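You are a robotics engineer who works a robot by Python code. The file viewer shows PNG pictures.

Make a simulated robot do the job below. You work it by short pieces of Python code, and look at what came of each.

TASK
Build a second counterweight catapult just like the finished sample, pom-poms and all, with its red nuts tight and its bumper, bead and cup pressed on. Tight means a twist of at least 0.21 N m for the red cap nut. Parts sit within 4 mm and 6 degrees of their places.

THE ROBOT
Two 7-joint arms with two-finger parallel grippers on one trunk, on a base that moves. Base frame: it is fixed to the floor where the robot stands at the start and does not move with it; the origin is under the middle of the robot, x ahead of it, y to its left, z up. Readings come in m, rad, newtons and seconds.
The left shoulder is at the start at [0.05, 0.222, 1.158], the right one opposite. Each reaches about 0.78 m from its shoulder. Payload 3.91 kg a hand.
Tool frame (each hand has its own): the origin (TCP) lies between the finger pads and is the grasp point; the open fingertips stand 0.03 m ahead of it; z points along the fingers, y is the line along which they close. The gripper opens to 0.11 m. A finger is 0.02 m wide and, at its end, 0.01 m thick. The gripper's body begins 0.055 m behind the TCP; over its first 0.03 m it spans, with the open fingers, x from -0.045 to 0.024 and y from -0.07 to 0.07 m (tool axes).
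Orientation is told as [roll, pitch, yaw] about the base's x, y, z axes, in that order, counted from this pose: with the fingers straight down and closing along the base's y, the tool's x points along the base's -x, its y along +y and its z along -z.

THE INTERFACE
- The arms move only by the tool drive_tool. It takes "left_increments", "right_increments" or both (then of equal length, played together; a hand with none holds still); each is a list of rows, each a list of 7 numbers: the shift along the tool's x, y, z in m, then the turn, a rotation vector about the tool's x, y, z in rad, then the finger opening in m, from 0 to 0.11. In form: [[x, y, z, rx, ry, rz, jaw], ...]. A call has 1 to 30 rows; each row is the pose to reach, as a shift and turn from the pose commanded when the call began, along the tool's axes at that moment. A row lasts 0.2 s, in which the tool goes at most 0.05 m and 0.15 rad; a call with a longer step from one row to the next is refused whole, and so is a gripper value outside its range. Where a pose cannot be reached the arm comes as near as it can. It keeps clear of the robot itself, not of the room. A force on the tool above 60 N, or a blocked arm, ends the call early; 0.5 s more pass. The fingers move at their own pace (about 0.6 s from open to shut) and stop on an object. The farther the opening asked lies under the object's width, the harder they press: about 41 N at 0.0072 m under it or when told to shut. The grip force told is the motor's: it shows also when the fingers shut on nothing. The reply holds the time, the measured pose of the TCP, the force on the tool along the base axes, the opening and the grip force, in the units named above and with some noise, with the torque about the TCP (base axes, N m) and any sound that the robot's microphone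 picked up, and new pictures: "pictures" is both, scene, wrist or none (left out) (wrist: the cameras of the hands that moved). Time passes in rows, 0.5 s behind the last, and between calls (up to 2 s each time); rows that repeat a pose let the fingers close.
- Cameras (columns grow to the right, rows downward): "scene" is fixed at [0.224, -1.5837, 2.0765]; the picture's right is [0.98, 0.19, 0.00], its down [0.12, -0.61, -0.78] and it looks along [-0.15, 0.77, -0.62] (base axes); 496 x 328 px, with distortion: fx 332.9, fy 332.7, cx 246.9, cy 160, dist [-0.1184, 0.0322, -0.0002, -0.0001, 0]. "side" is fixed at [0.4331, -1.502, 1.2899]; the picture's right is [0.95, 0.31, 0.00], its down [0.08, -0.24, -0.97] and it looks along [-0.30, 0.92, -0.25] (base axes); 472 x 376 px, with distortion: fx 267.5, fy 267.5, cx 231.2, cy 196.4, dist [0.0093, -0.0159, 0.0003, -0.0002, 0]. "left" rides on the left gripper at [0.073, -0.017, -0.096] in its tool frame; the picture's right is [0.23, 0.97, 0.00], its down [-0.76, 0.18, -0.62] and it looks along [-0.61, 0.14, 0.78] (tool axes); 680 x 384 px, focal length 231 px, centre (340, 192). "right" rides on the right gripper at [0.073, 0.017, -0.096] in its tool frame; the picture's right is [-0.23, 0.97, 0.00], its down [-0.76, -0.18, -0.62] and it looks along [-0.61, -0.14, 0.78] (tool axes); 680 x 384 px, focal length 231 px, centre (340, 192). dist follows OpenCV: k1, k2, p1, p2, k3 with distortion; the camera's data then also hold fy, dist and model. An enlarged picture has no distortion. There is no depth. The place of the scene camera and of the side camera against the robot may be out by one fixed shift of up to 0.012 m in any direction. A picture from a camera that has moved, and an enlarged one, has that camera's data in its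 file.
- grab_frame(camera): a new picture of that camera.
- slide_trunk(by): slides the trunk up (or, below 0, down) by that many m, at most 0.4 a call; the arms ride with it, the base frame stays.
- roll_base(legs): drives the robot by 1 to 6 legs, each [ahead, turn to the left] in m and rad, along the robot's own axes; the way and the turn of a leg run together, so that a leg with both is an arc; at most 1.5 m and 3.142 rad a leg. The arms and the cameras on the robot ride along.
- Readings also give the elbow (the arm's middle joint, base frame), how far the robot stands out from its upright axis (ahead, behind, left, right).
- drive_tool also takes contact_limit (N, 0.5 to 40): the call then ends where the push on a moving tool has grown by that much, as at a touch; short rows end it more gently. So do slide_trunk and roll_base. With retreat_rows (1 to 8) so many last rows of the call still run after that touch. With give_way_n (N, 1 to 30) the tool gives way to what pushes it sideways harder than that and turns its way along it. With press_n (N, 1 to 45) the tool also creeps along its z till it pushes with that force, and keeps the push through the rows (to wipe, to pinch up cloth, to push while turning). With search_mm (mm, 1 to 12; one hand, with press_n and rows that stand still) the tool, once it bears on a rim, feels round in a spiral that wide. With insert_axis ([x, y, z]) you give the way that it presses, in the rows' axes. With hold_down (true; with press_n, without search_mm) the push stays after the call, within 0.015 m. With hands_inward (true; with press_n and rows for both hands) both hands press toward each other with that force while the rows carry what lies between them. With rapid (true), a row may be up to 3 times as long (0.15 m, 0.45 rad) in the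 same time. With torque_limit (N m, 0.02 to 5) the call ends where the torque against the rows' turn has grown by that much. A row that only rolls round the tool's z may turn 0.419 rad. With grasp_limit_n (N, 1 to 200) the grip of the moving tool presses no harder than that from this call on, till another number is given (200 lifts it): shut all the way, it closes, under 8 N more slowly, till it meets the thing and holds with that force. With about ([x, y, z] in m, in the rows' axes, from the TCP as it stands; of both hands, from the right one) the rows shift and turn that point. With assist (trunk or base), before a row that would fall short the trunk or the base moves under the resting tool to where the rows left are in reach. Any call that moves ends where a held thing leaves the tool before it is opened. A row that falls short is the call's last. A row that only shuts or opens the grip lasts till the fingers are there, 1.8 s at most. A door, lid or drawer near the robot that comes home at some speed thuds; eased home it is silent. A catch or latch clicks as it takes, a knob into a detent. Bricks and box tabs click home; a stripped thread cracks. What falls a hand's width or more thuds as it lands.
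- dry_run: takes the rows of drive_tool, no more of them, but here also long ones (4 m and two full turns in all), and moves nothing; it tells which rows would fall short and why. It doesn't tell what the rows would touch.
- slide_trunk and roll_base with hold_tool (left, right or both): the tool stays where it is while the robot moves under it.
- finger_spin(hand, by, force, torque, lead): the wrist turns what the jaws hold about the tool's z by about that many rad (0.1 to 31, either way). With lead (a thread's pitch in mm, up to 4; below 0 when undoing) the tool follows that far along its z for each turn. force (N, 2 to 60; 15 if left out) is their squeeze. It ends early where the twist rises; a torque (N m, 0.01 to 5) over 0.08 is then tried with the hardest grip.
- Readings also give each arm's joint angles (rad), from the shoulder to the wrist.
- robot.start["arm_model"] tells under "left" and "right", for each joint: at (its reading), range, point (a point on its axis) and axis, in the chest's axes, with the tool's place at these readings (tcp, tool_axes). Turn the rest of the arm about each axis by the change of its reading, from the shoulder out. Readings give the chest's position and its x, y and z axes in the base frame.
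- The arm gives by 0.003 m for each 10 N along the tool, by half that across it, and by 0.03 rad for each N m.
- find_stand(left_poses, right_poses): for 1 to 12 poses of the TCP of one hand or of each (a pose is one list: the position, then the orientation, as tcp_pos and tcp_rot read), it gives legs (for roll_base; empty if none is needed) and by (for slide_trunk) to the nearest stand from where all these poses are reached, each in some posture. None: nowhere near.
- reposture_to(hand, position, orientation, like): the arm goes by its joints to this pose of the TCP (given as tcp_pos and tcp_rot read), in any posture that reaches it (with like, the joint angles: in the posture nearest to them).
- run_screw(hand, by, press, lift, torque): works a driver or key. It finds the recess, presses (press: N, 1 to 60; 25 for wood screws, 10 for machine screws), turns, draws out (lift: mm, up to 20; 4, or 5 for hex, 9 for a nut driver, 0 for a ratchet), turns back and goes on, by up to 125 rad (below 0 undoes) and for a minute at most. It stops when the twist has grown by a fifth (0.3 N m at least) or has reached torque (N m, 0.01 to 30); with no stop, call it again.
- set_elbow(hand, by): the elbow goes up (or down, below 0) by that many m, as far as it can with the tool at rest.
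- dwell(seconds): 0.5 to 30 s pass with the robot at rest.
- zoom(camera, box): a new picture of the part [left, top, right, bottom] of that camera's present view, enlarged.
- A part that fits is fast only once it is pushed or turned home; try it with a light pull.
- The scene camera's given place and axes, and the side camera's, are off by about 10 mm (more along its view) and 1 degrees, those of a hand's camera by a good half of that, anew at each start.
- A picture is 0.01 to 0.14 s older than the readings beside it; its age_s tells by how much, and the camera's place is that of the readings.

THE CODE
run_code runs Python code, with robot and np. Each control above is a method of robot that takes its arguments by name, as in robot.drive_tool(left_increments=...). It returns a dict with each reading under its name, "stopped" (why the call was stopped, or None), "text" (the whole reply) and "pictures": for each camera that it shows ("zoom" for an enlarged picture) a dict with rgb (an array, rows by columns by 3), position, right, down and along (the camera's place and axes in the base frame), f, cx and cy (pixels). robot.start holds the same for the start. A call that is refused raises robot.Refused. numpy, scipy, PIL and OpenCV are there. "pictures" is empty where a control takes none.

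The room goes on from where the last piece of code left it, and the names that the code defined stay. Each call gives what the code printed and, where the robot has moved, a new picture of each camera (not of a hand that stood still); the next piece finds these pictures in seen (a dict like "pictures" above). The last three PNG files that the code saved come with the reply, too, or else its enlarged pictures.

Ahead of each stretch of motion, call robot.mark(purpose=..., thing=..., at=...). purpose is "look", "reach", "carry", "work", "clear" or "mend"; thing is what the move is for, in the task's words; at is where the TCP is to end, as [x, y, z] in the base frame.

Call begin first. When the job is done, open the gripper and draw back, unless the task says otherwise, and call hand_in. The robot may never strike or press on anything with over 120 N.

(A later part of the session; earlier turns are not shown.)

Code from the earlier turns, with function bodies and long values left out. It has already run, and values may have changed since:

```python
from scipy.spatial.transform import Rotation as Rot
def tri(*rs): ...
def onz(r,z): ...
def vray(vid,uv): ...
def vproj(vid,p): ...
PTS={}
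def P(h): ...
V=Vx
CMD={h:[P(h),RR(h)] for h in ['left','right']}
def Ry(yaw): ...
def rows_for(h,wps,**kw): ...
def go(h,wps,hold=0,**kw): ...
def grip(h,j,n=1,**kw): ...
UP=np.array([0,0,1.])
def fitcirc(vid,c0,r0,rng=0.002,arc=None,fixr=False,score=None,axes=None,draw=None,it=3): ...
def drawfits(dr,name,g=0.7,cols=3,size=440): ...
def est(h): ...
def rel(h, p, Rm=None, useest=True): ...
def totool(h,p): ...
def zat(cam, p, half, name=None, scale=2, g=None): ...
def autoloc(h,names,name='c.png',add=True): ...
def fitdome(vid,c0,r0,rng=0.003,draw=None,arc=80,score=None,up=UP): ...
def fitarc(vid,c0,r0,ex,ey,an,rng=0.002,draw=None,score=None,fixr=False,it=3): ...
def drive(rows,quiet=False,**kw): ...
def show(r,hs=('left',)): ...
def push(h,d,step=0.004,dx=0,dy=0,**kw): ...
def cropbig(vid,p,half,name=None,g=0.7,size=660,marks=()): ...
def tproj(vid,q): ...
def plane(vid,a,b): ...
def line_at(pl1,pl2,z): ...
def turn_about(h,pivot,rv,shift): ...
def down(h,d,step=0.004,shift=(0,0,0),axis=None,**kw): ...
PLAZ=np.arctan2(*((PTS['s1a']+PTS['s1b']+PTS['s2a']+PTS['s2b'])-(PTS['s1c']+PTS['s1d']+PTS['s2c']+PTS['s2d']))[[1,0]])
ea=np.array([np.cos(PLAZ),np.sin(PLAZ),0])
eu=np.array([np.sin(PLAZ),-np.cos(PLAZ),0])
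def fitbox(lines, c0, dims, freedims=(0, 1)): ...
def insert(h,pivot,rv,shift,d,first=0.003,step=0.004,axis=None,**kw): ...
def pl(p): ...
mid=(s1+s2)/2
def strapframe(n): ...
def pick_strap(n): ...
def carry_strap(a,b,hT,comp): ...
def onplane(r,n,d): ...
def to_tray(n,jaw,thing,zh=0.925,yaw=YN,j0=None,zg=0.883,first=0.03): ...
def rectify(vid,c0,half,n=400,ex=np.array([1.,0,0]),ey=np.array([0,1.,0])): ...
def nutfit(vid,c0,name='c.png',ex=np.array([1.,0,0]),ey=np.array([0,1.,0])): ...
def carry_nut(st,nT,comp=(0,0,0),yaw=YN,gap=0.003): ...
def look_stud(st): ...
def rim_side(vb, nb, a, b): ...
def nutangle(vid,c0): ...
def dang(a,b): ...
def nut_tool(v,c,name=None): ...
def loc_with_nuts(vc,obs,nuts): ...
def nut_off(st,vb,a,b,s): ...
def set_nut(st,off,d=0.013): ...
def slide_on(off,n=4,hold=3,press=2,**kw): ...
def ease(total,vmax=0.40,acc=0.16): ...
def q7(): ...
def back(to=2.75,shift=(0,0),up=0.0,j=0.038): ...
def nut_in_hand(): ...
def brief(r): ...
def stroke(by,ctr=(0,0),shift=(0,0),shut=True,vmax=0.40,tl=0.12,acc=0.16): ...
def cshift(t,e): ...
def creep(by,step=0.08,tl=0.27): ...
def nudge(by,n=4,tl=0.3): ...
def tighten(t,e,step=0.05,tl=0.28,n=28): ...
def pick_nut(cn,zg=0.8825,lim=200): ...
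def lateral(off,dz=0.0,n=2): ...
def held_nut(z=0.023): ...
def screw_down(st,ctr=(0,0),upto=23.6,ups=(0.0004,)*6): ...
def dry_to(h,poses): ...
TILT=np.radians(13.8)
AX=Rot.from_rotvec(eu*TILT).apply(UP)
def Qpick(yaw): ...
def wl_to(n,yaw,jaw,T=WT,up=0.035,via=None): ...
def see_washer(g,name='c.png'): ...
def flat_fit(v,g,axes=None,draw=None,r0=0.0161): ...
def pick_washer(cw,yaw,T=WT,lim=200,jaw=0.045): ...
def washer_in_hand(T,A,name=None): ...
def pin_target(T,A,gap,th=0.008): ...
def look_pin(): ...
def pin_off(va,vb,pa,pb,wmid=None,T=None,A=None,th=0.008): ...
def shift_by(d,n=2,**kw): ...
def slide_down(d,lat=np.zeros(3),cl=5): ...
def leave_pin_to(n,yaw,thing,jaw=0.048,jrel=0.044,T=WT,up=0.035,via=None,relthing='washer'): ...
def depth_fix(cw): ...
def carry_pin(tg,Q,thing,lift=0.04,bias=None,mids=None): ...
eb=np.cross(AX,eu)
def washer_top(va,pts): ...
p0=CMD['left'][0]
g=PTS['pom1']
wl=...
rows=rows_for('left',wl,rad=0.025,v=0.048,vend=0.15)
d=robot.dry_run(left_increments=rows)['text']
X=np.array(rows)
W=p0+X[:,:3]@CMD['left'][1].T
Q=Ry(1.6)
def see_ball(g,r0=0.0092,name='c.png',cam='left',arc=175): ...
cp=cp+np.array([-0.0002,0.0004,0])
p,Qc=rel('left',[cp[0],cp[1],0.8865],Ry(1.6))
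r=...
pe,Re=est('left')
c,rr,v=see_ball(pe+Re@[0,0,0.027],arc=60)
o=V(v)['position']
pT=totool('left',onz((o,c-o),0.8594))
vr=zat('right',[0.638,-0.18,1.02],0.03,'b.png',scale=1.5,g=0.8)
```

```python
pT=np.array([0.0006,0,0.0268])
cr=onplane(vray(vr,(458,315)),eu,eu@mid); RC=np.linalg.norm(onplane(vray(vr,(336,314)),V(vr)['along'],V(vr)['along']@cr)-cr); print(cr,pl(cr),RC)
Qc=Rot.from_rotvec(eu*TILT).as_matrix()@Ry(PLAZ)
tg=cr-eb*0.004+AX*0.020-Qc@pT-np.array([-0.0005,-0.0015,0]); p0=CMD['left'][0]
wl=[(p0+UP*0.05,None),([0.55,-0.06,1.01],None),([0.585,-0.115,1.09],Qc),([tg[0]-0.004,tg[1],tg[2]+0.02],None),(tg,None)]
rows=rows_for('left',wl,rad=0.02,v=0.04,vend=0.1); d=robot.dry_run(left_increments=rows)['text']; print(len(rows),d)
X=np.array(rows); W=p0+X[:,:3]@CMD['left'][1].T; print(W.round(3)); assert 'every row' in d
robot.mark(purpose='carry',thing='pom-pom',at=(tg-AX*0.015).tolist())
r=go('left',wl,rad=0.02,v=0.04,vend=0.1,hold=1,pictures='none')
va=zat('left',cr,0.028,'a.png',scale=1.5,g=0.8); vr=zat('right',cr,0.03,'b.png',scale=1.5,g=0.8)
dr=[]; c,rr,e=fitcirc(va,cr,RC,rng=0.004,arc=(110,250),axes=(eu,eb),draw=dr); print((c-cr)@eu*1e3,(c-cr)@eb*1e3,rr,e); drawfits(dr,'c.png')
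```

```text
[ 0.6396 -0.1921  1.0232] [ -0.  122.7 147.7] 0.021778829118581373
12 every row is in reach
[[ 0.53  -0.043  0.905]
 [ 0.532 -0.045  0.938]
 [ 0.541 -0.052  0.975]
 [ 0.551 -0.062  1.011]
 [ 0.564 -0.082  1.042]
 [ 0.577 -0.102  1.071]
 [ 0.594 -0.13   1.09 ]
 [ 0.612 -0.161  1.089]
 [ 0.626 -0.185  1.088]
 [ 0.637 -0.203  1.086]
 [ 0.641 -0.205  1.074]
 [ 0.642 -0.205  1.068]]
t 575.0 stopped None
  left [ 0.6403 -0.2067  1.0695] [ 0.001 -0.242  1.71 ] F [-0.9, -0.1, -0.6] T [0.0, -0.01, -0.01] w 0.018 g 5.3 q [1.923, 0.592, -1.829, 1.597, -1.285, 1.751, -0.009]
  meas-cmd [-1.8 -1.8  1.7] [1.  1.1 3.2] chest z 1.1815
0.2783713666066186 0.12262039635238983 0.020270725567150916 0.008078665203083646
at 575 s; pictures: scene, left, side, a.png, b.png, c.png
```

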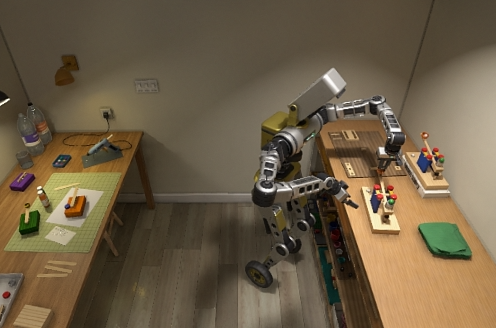

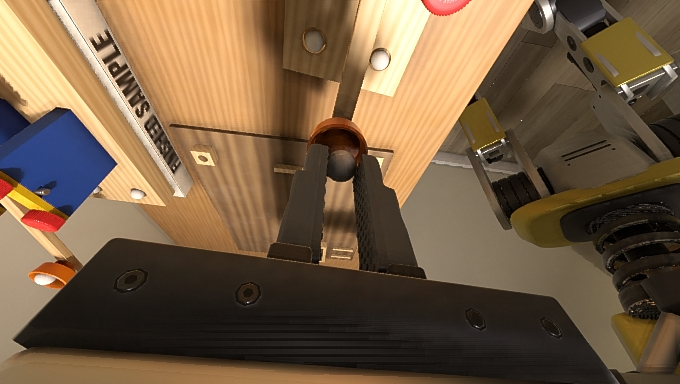

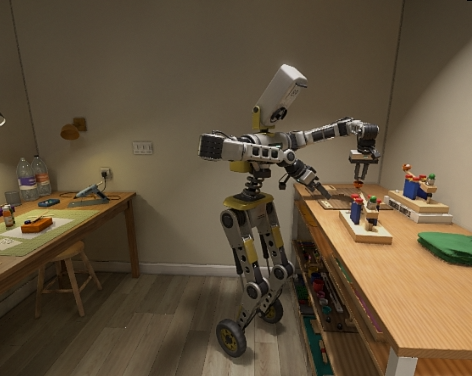

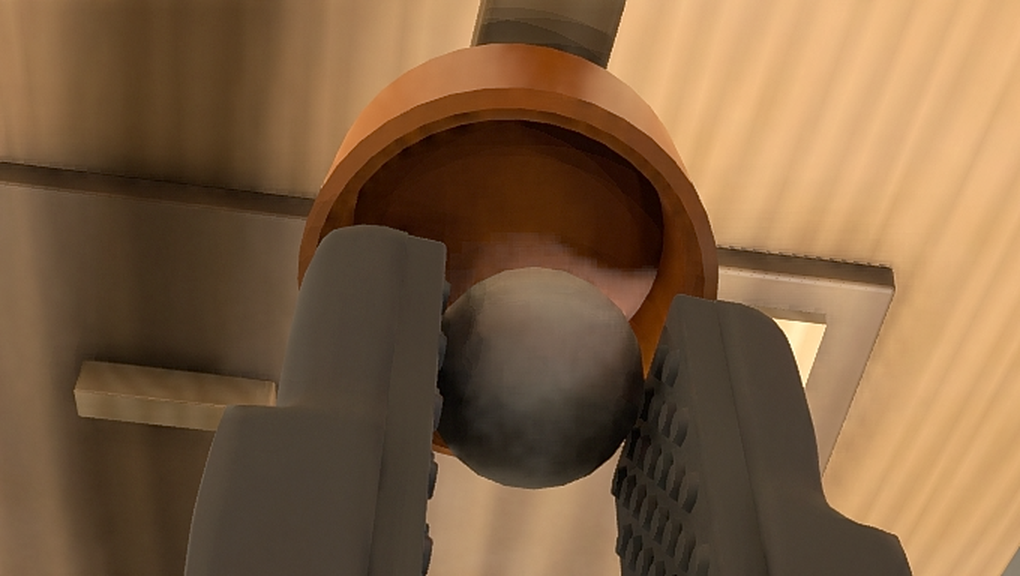

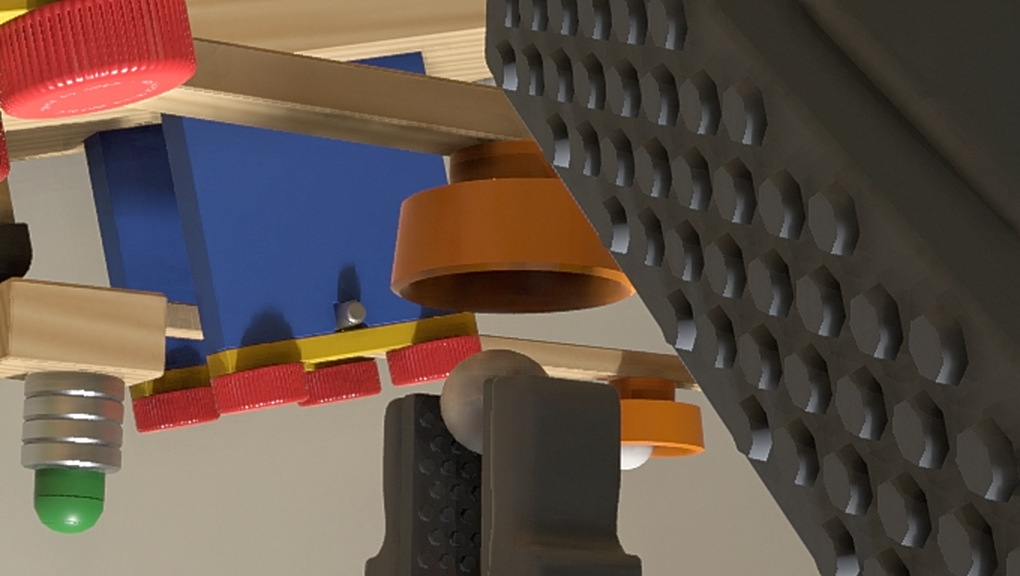

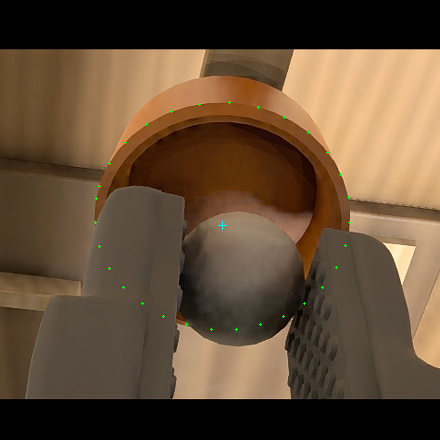

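```python
pe,Re=est('left'); pc=pe+Re@pT; d=pc-c; print(d@eu*1e3,d@eb*1e3,d@AX*1e3)
mv=-eu*(d@eu)+eb*(-0.0055-d@eb)-AX*0.0158
r=shift_by(mv,n=4,contact_limit=2)
vr=zat('right',cr,0.03,'b.png',scale=1.5,g=0.8)
```

```text
-1.6146140154745685 -3.776499491730202 21.62147114996308
t 576.1 stopped None
  left [ 0.6418 -0.2036  1.0531] [ 0.001 -0.242  1.71 ] F [-0.4, -0.2, -0.5] T [-0.01, 0.02, -0.01] w 0.018 g 5.7 q [1.895, 0.604, -1.841, 1.609, -1.311, 1.723, -0.01]
  meas-cmd [-1.6 -1.   1. ] [1.  1.1 3.2] chest z 1.1815
at 576 s; pictures: scene, left, side, b.png
```

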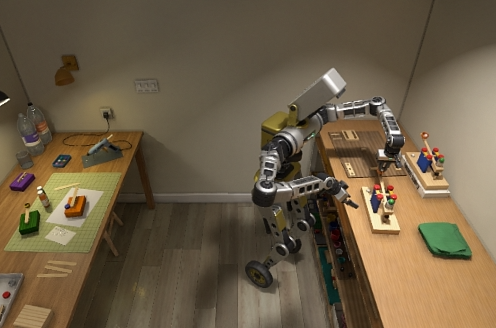

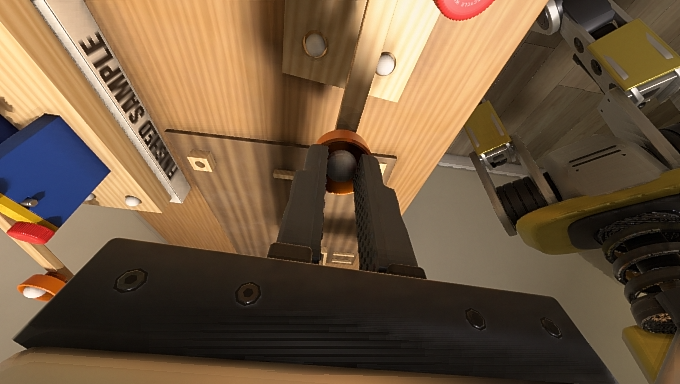

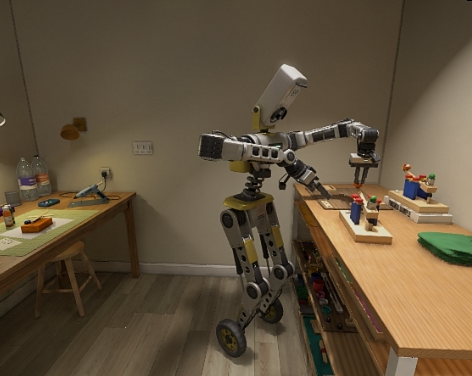

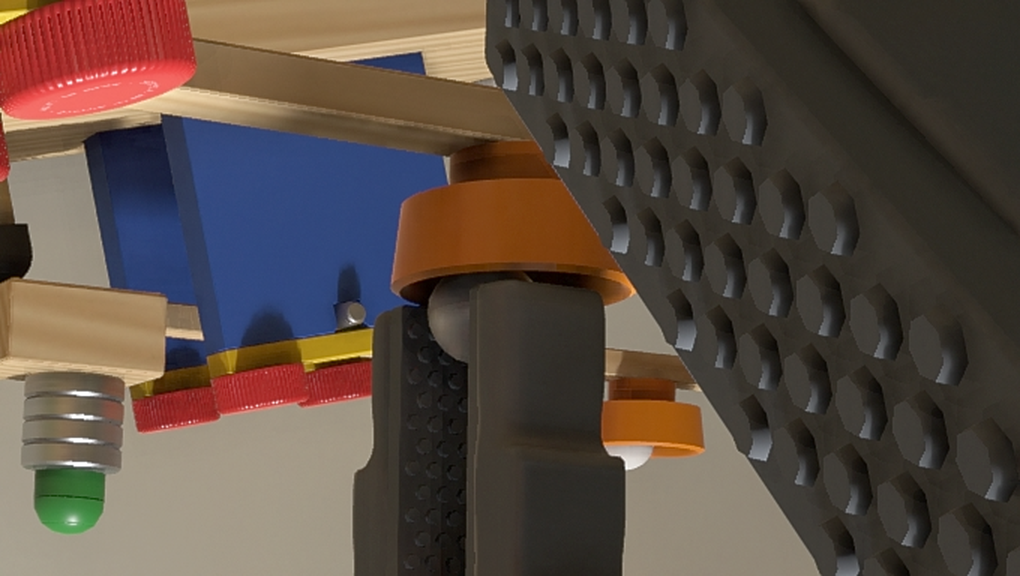

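```python
robot.mark(purpose='clear',thing='pom-pom',at=(P('left')+AX*0.06).tolist())
r=grip('left',0.028,pictures='none',quiet=True)
p0=CMD['left'][0]
r=go('left',[(p0+AX*0.025,None,0.04),(p0+AX*0.03+np.array([0,-0.005,0.055]),None,0.07)],v=0.03,pictures='none')
va=zat('left',cr,0.03,'a.png',scale=1.5,g=0.8); vr=zat('right',cr,0.03,'b.png',scale=1.5,g=0.8)
vs=zat('left',PTS['S_pomcup'],0.03,'c.png',scale=1.5,g=0.8)
```

```text
t 578.4 stopped None
  left [ 0.6451 -0.2167  1.1358] [ 0.003 -0.242  1.708] F [-0.1, 0.0, -0.2] T [0.0, -0.04, 0.01] w 0.0701 g 0.1 q [2.093, 0.515, -1.885, 1.464, -1.141, 1.82, -0.091]
  meas-cmd [ 0.7 -2.  -0.4] [0.7 3.  1.6] chest z 1.1815
at 578 s; pictures: scene, left, side, a.png, b.png, c.png
```

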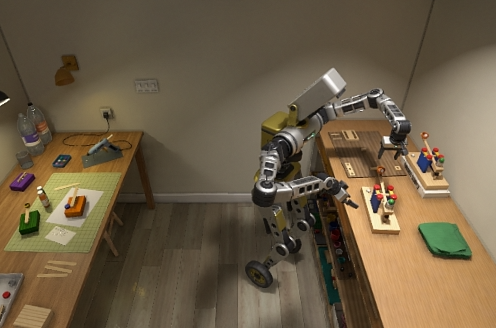

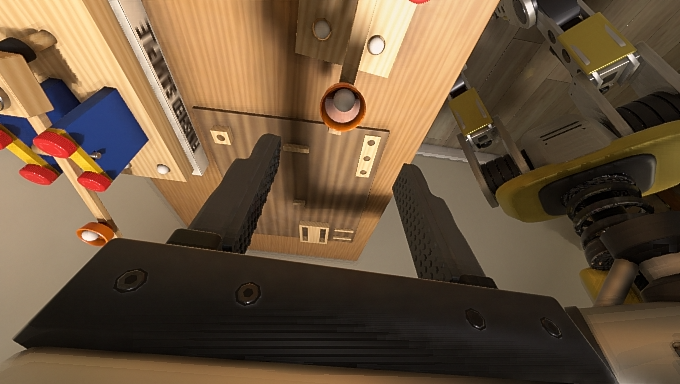

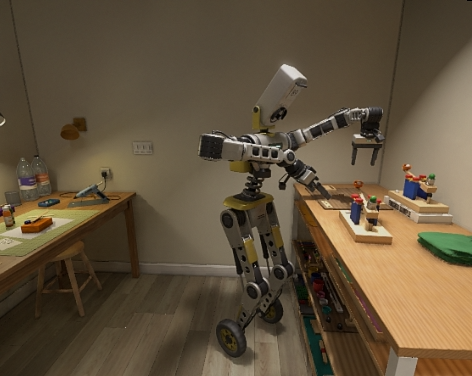

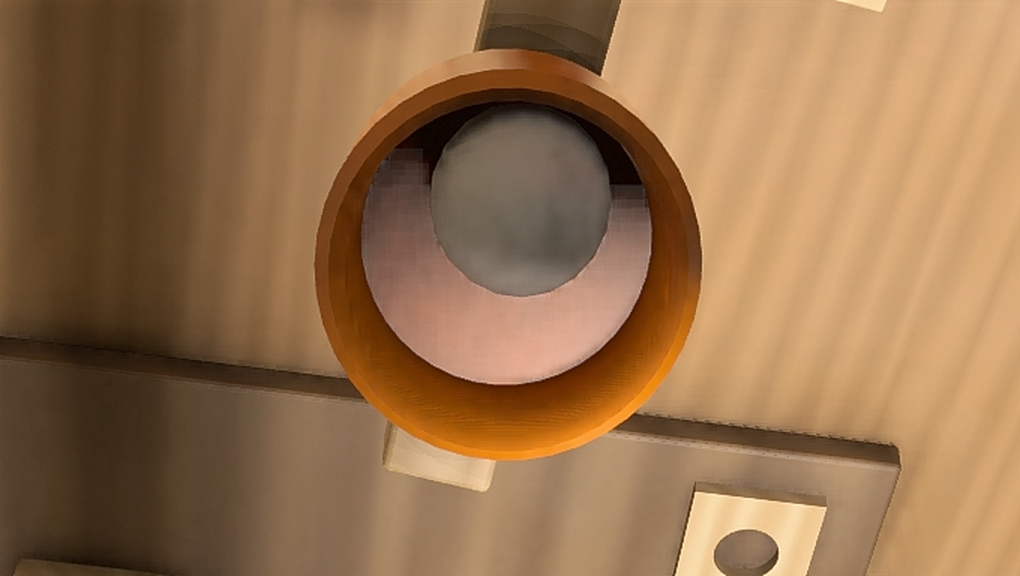

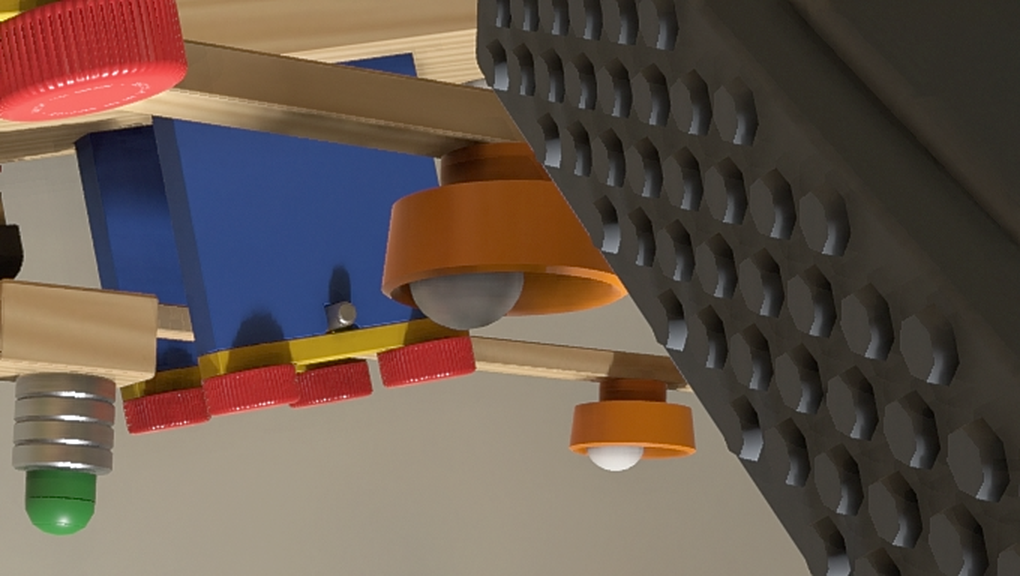

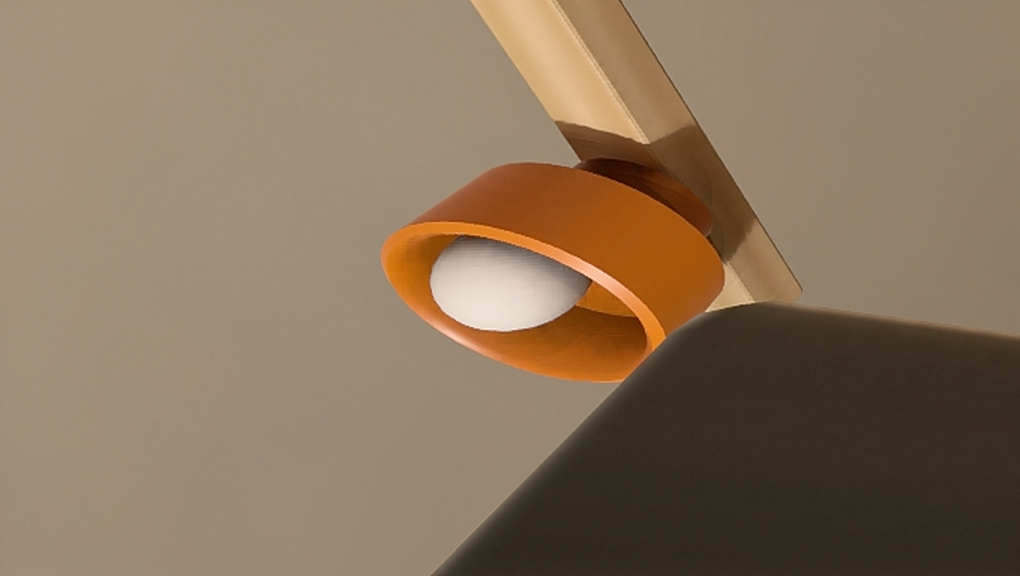

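```python
sc_,e=tri(vray(vr,(632,448)),vray(vs,(523,301))); print('sample cup rim',sc_,e)
sea=(PTS['S_n1']-PTS['S_n2'])*[1,1,0]; sea/=np.linalg.norm(sea); seu=np.array([sea[1],-sea[0],0]); print('sample az',np.arctan2(sea[1],sea[0]))
sn=0.5*(PTS['S_n2']+PTS['S_n3']); print('sample nut centre',sn)
def spl(p): d=np.array(p)-sn; return (np.array([d@seu,d@sea,d[2]])*1e3).round(1)
print('sample rim rel nut tops',spl(sc_),'axle',spl(PTS['S_axle']))
mc,e=tri(vray(vr,(505,289)),vray(va,(509,265))); print('my rim',mc,e,pl(mc),'rel nut tops z',(mc[2]-0.9862)*1e3)
v1=zat('right',[0.96,-0.04,1.0],0.07,'a.png',scale=1.5,g=0.8)
v2=zat('right',PTS['pintop']-AX*0.03+ea*0.03,0.075,'b.png',scale=1.5,g=0.8)
v3=zat('left',[0.94,-0.04,1.0],0.08,'c.png',scale=1.5,g=0.8)
```

```text
sample cup rim [0.9186 0.1339 1.0613] [0.0003, 0.0003]
sample az 1.7870647300548672
sample nut centre [0.9447 0.0171 1.0262]
sample rim rel nut tops [ -0.5 119.7  35.1] axle [-45.3  -1.5 -25.8]
my rim [ 0.6399 -0.1933  1.0225] [0.0008, 0.0008] [  0.2 121.5 146.9] rel nut tops z 36.251031696263645
at 578 s; pictures: a.png, b.png, c.png
```

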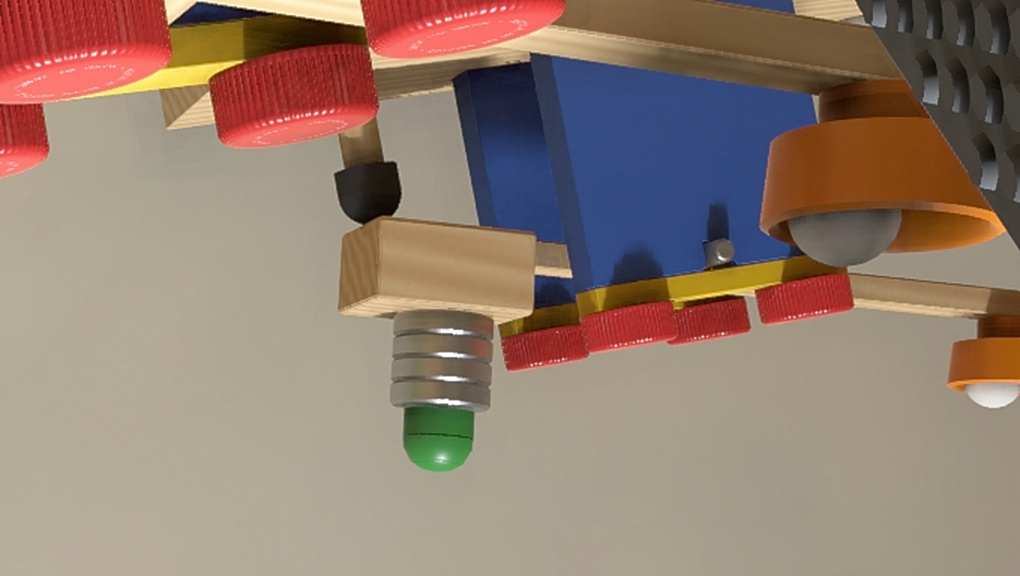

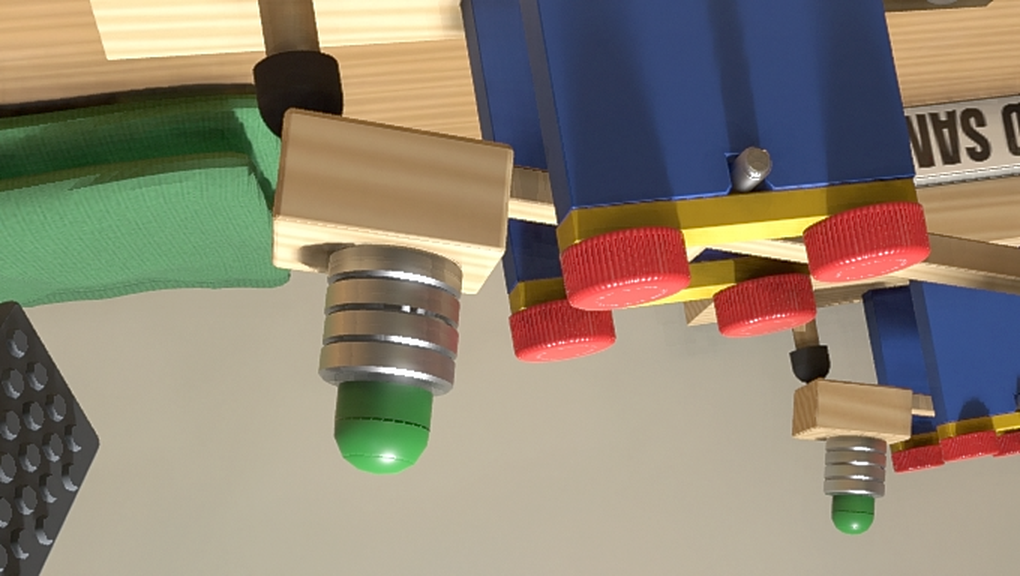

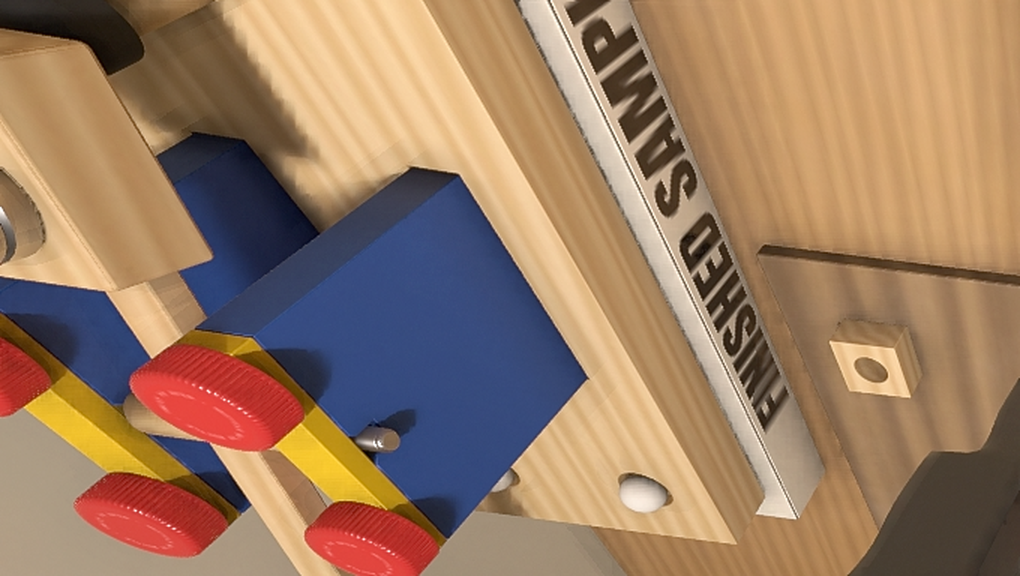

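```python
for nm,a,b in [('bead',(438,436),(383,423)),('bumper',(368,192),(298,97))]:
    s_=onplane(vray(v1,a),seu,seu@sn); m_=onplane(vray(v2,b),eu,eu@mid-(0.001 if nm=='bead' else 0)); print(nm,'sample',spl(s_),'mine',pl(m_)-[0,0,110.7])
p0=CMD['left'][0]; wl=[([0.56,-0.10,1.17],Ry(1.7),0.11)]
rows=rows_for('left',wl,v=0.04); d=robot.dry_run(left_increments=rows)['text']; print(d); assert 'every row' in d
robot.mark(purpose='clear',thing='catapult',at=[0.56,-0.10,1.17])
r=go('left',wl,v=0.04,hold=1,pictures='none')
print(r['left_gripper_width'],r['right_gripper_width'],r['right_tcp_pos'])
zat('side',[0.78,-0.18,0.95],0.2,'a.png',scale=2,g=0.7); zat('scene',[0.72,-0.1,0.9],0.3,'b.png',scale=2,g=0.7); zat('right',mid+UP*0.08+ea*0.0,0.14,'c.png',scale=1.5,g=0.8);
```

```text
bead sample [ -0.  -95.   20.1] mine [ -1.  -92.7  19.2]
bumper sample [   0.  -104.   -66.7] mine [   0.  -101.6  -67.6]
every row is in reach
t 580.1 stopped None
  left [ 0.5592 -0.1008  1.1706] [-0.007 -0.004  1.707] F [0.2, 0.0, 0.5] T [-0.02, 0.04, 0.0] w 0.1081 g 0.0 q [2.288, 1.068, -1.742, 2.073, -1.047, 1.808, 0.068]
  meas-cmd [-0.8 -0.8  0.6] [ 4.9 -6.4  7. ] chest z 1.1816
0.1081 0.1078 [0.4549, -0.4435, 1.0387]
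at 580 s; pictures: scene, left, side, a.png, b.png, c.png
```

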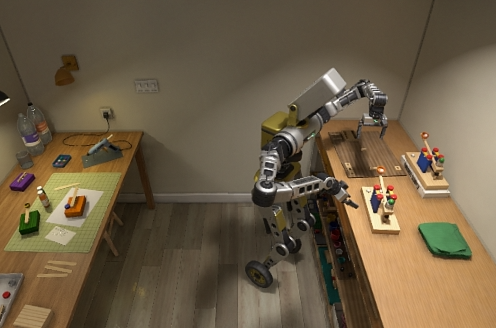

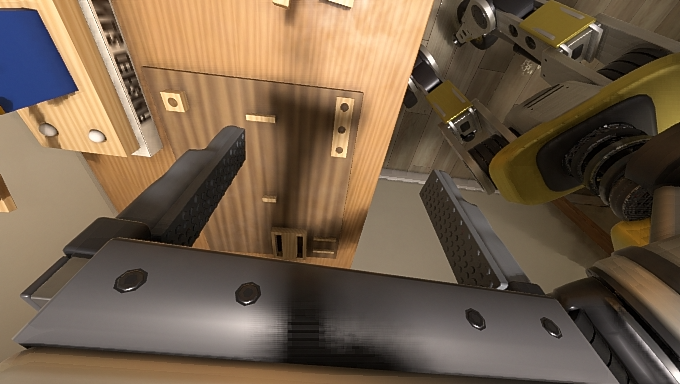

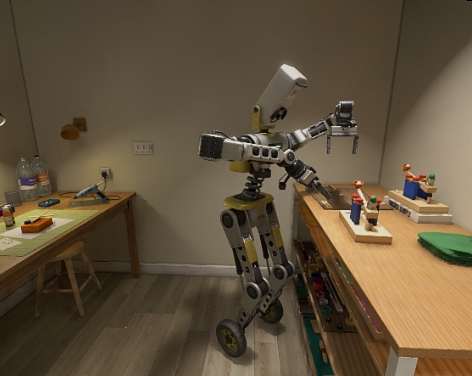

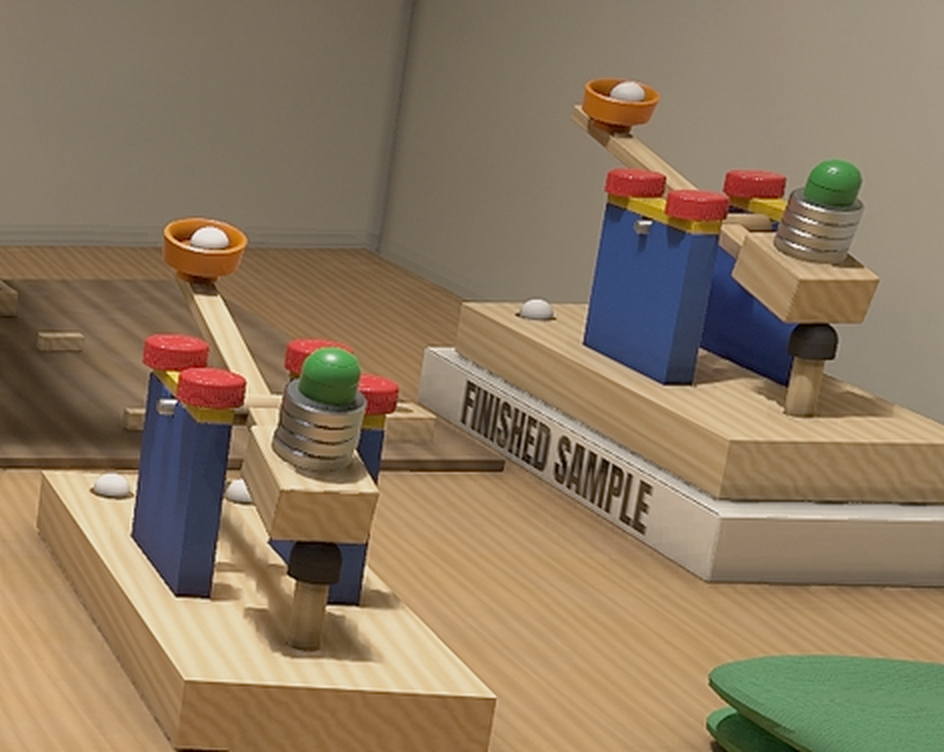

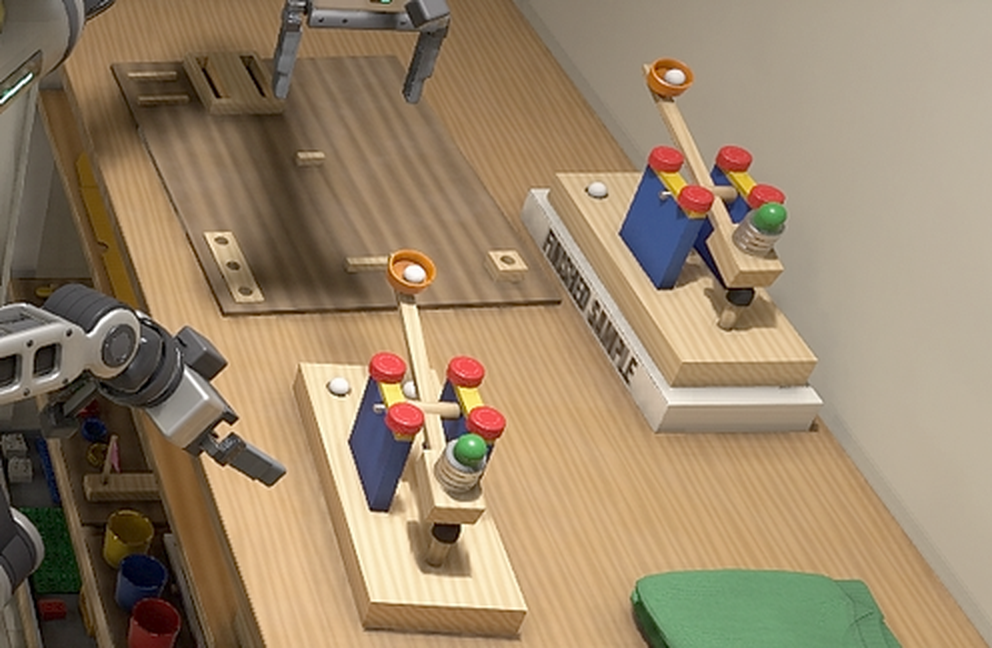

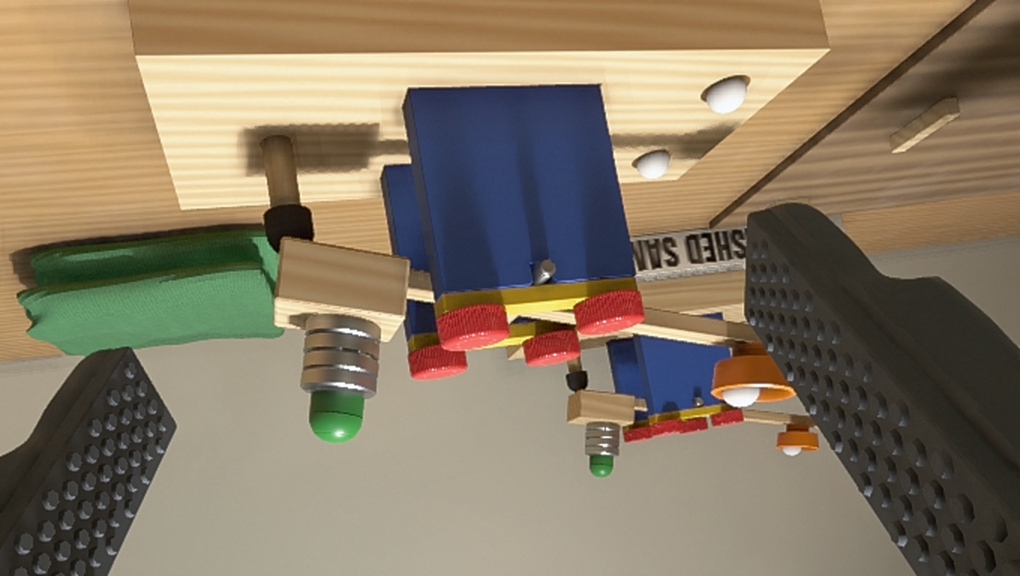

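Request:
hand_in()

```text
Handed in.
```

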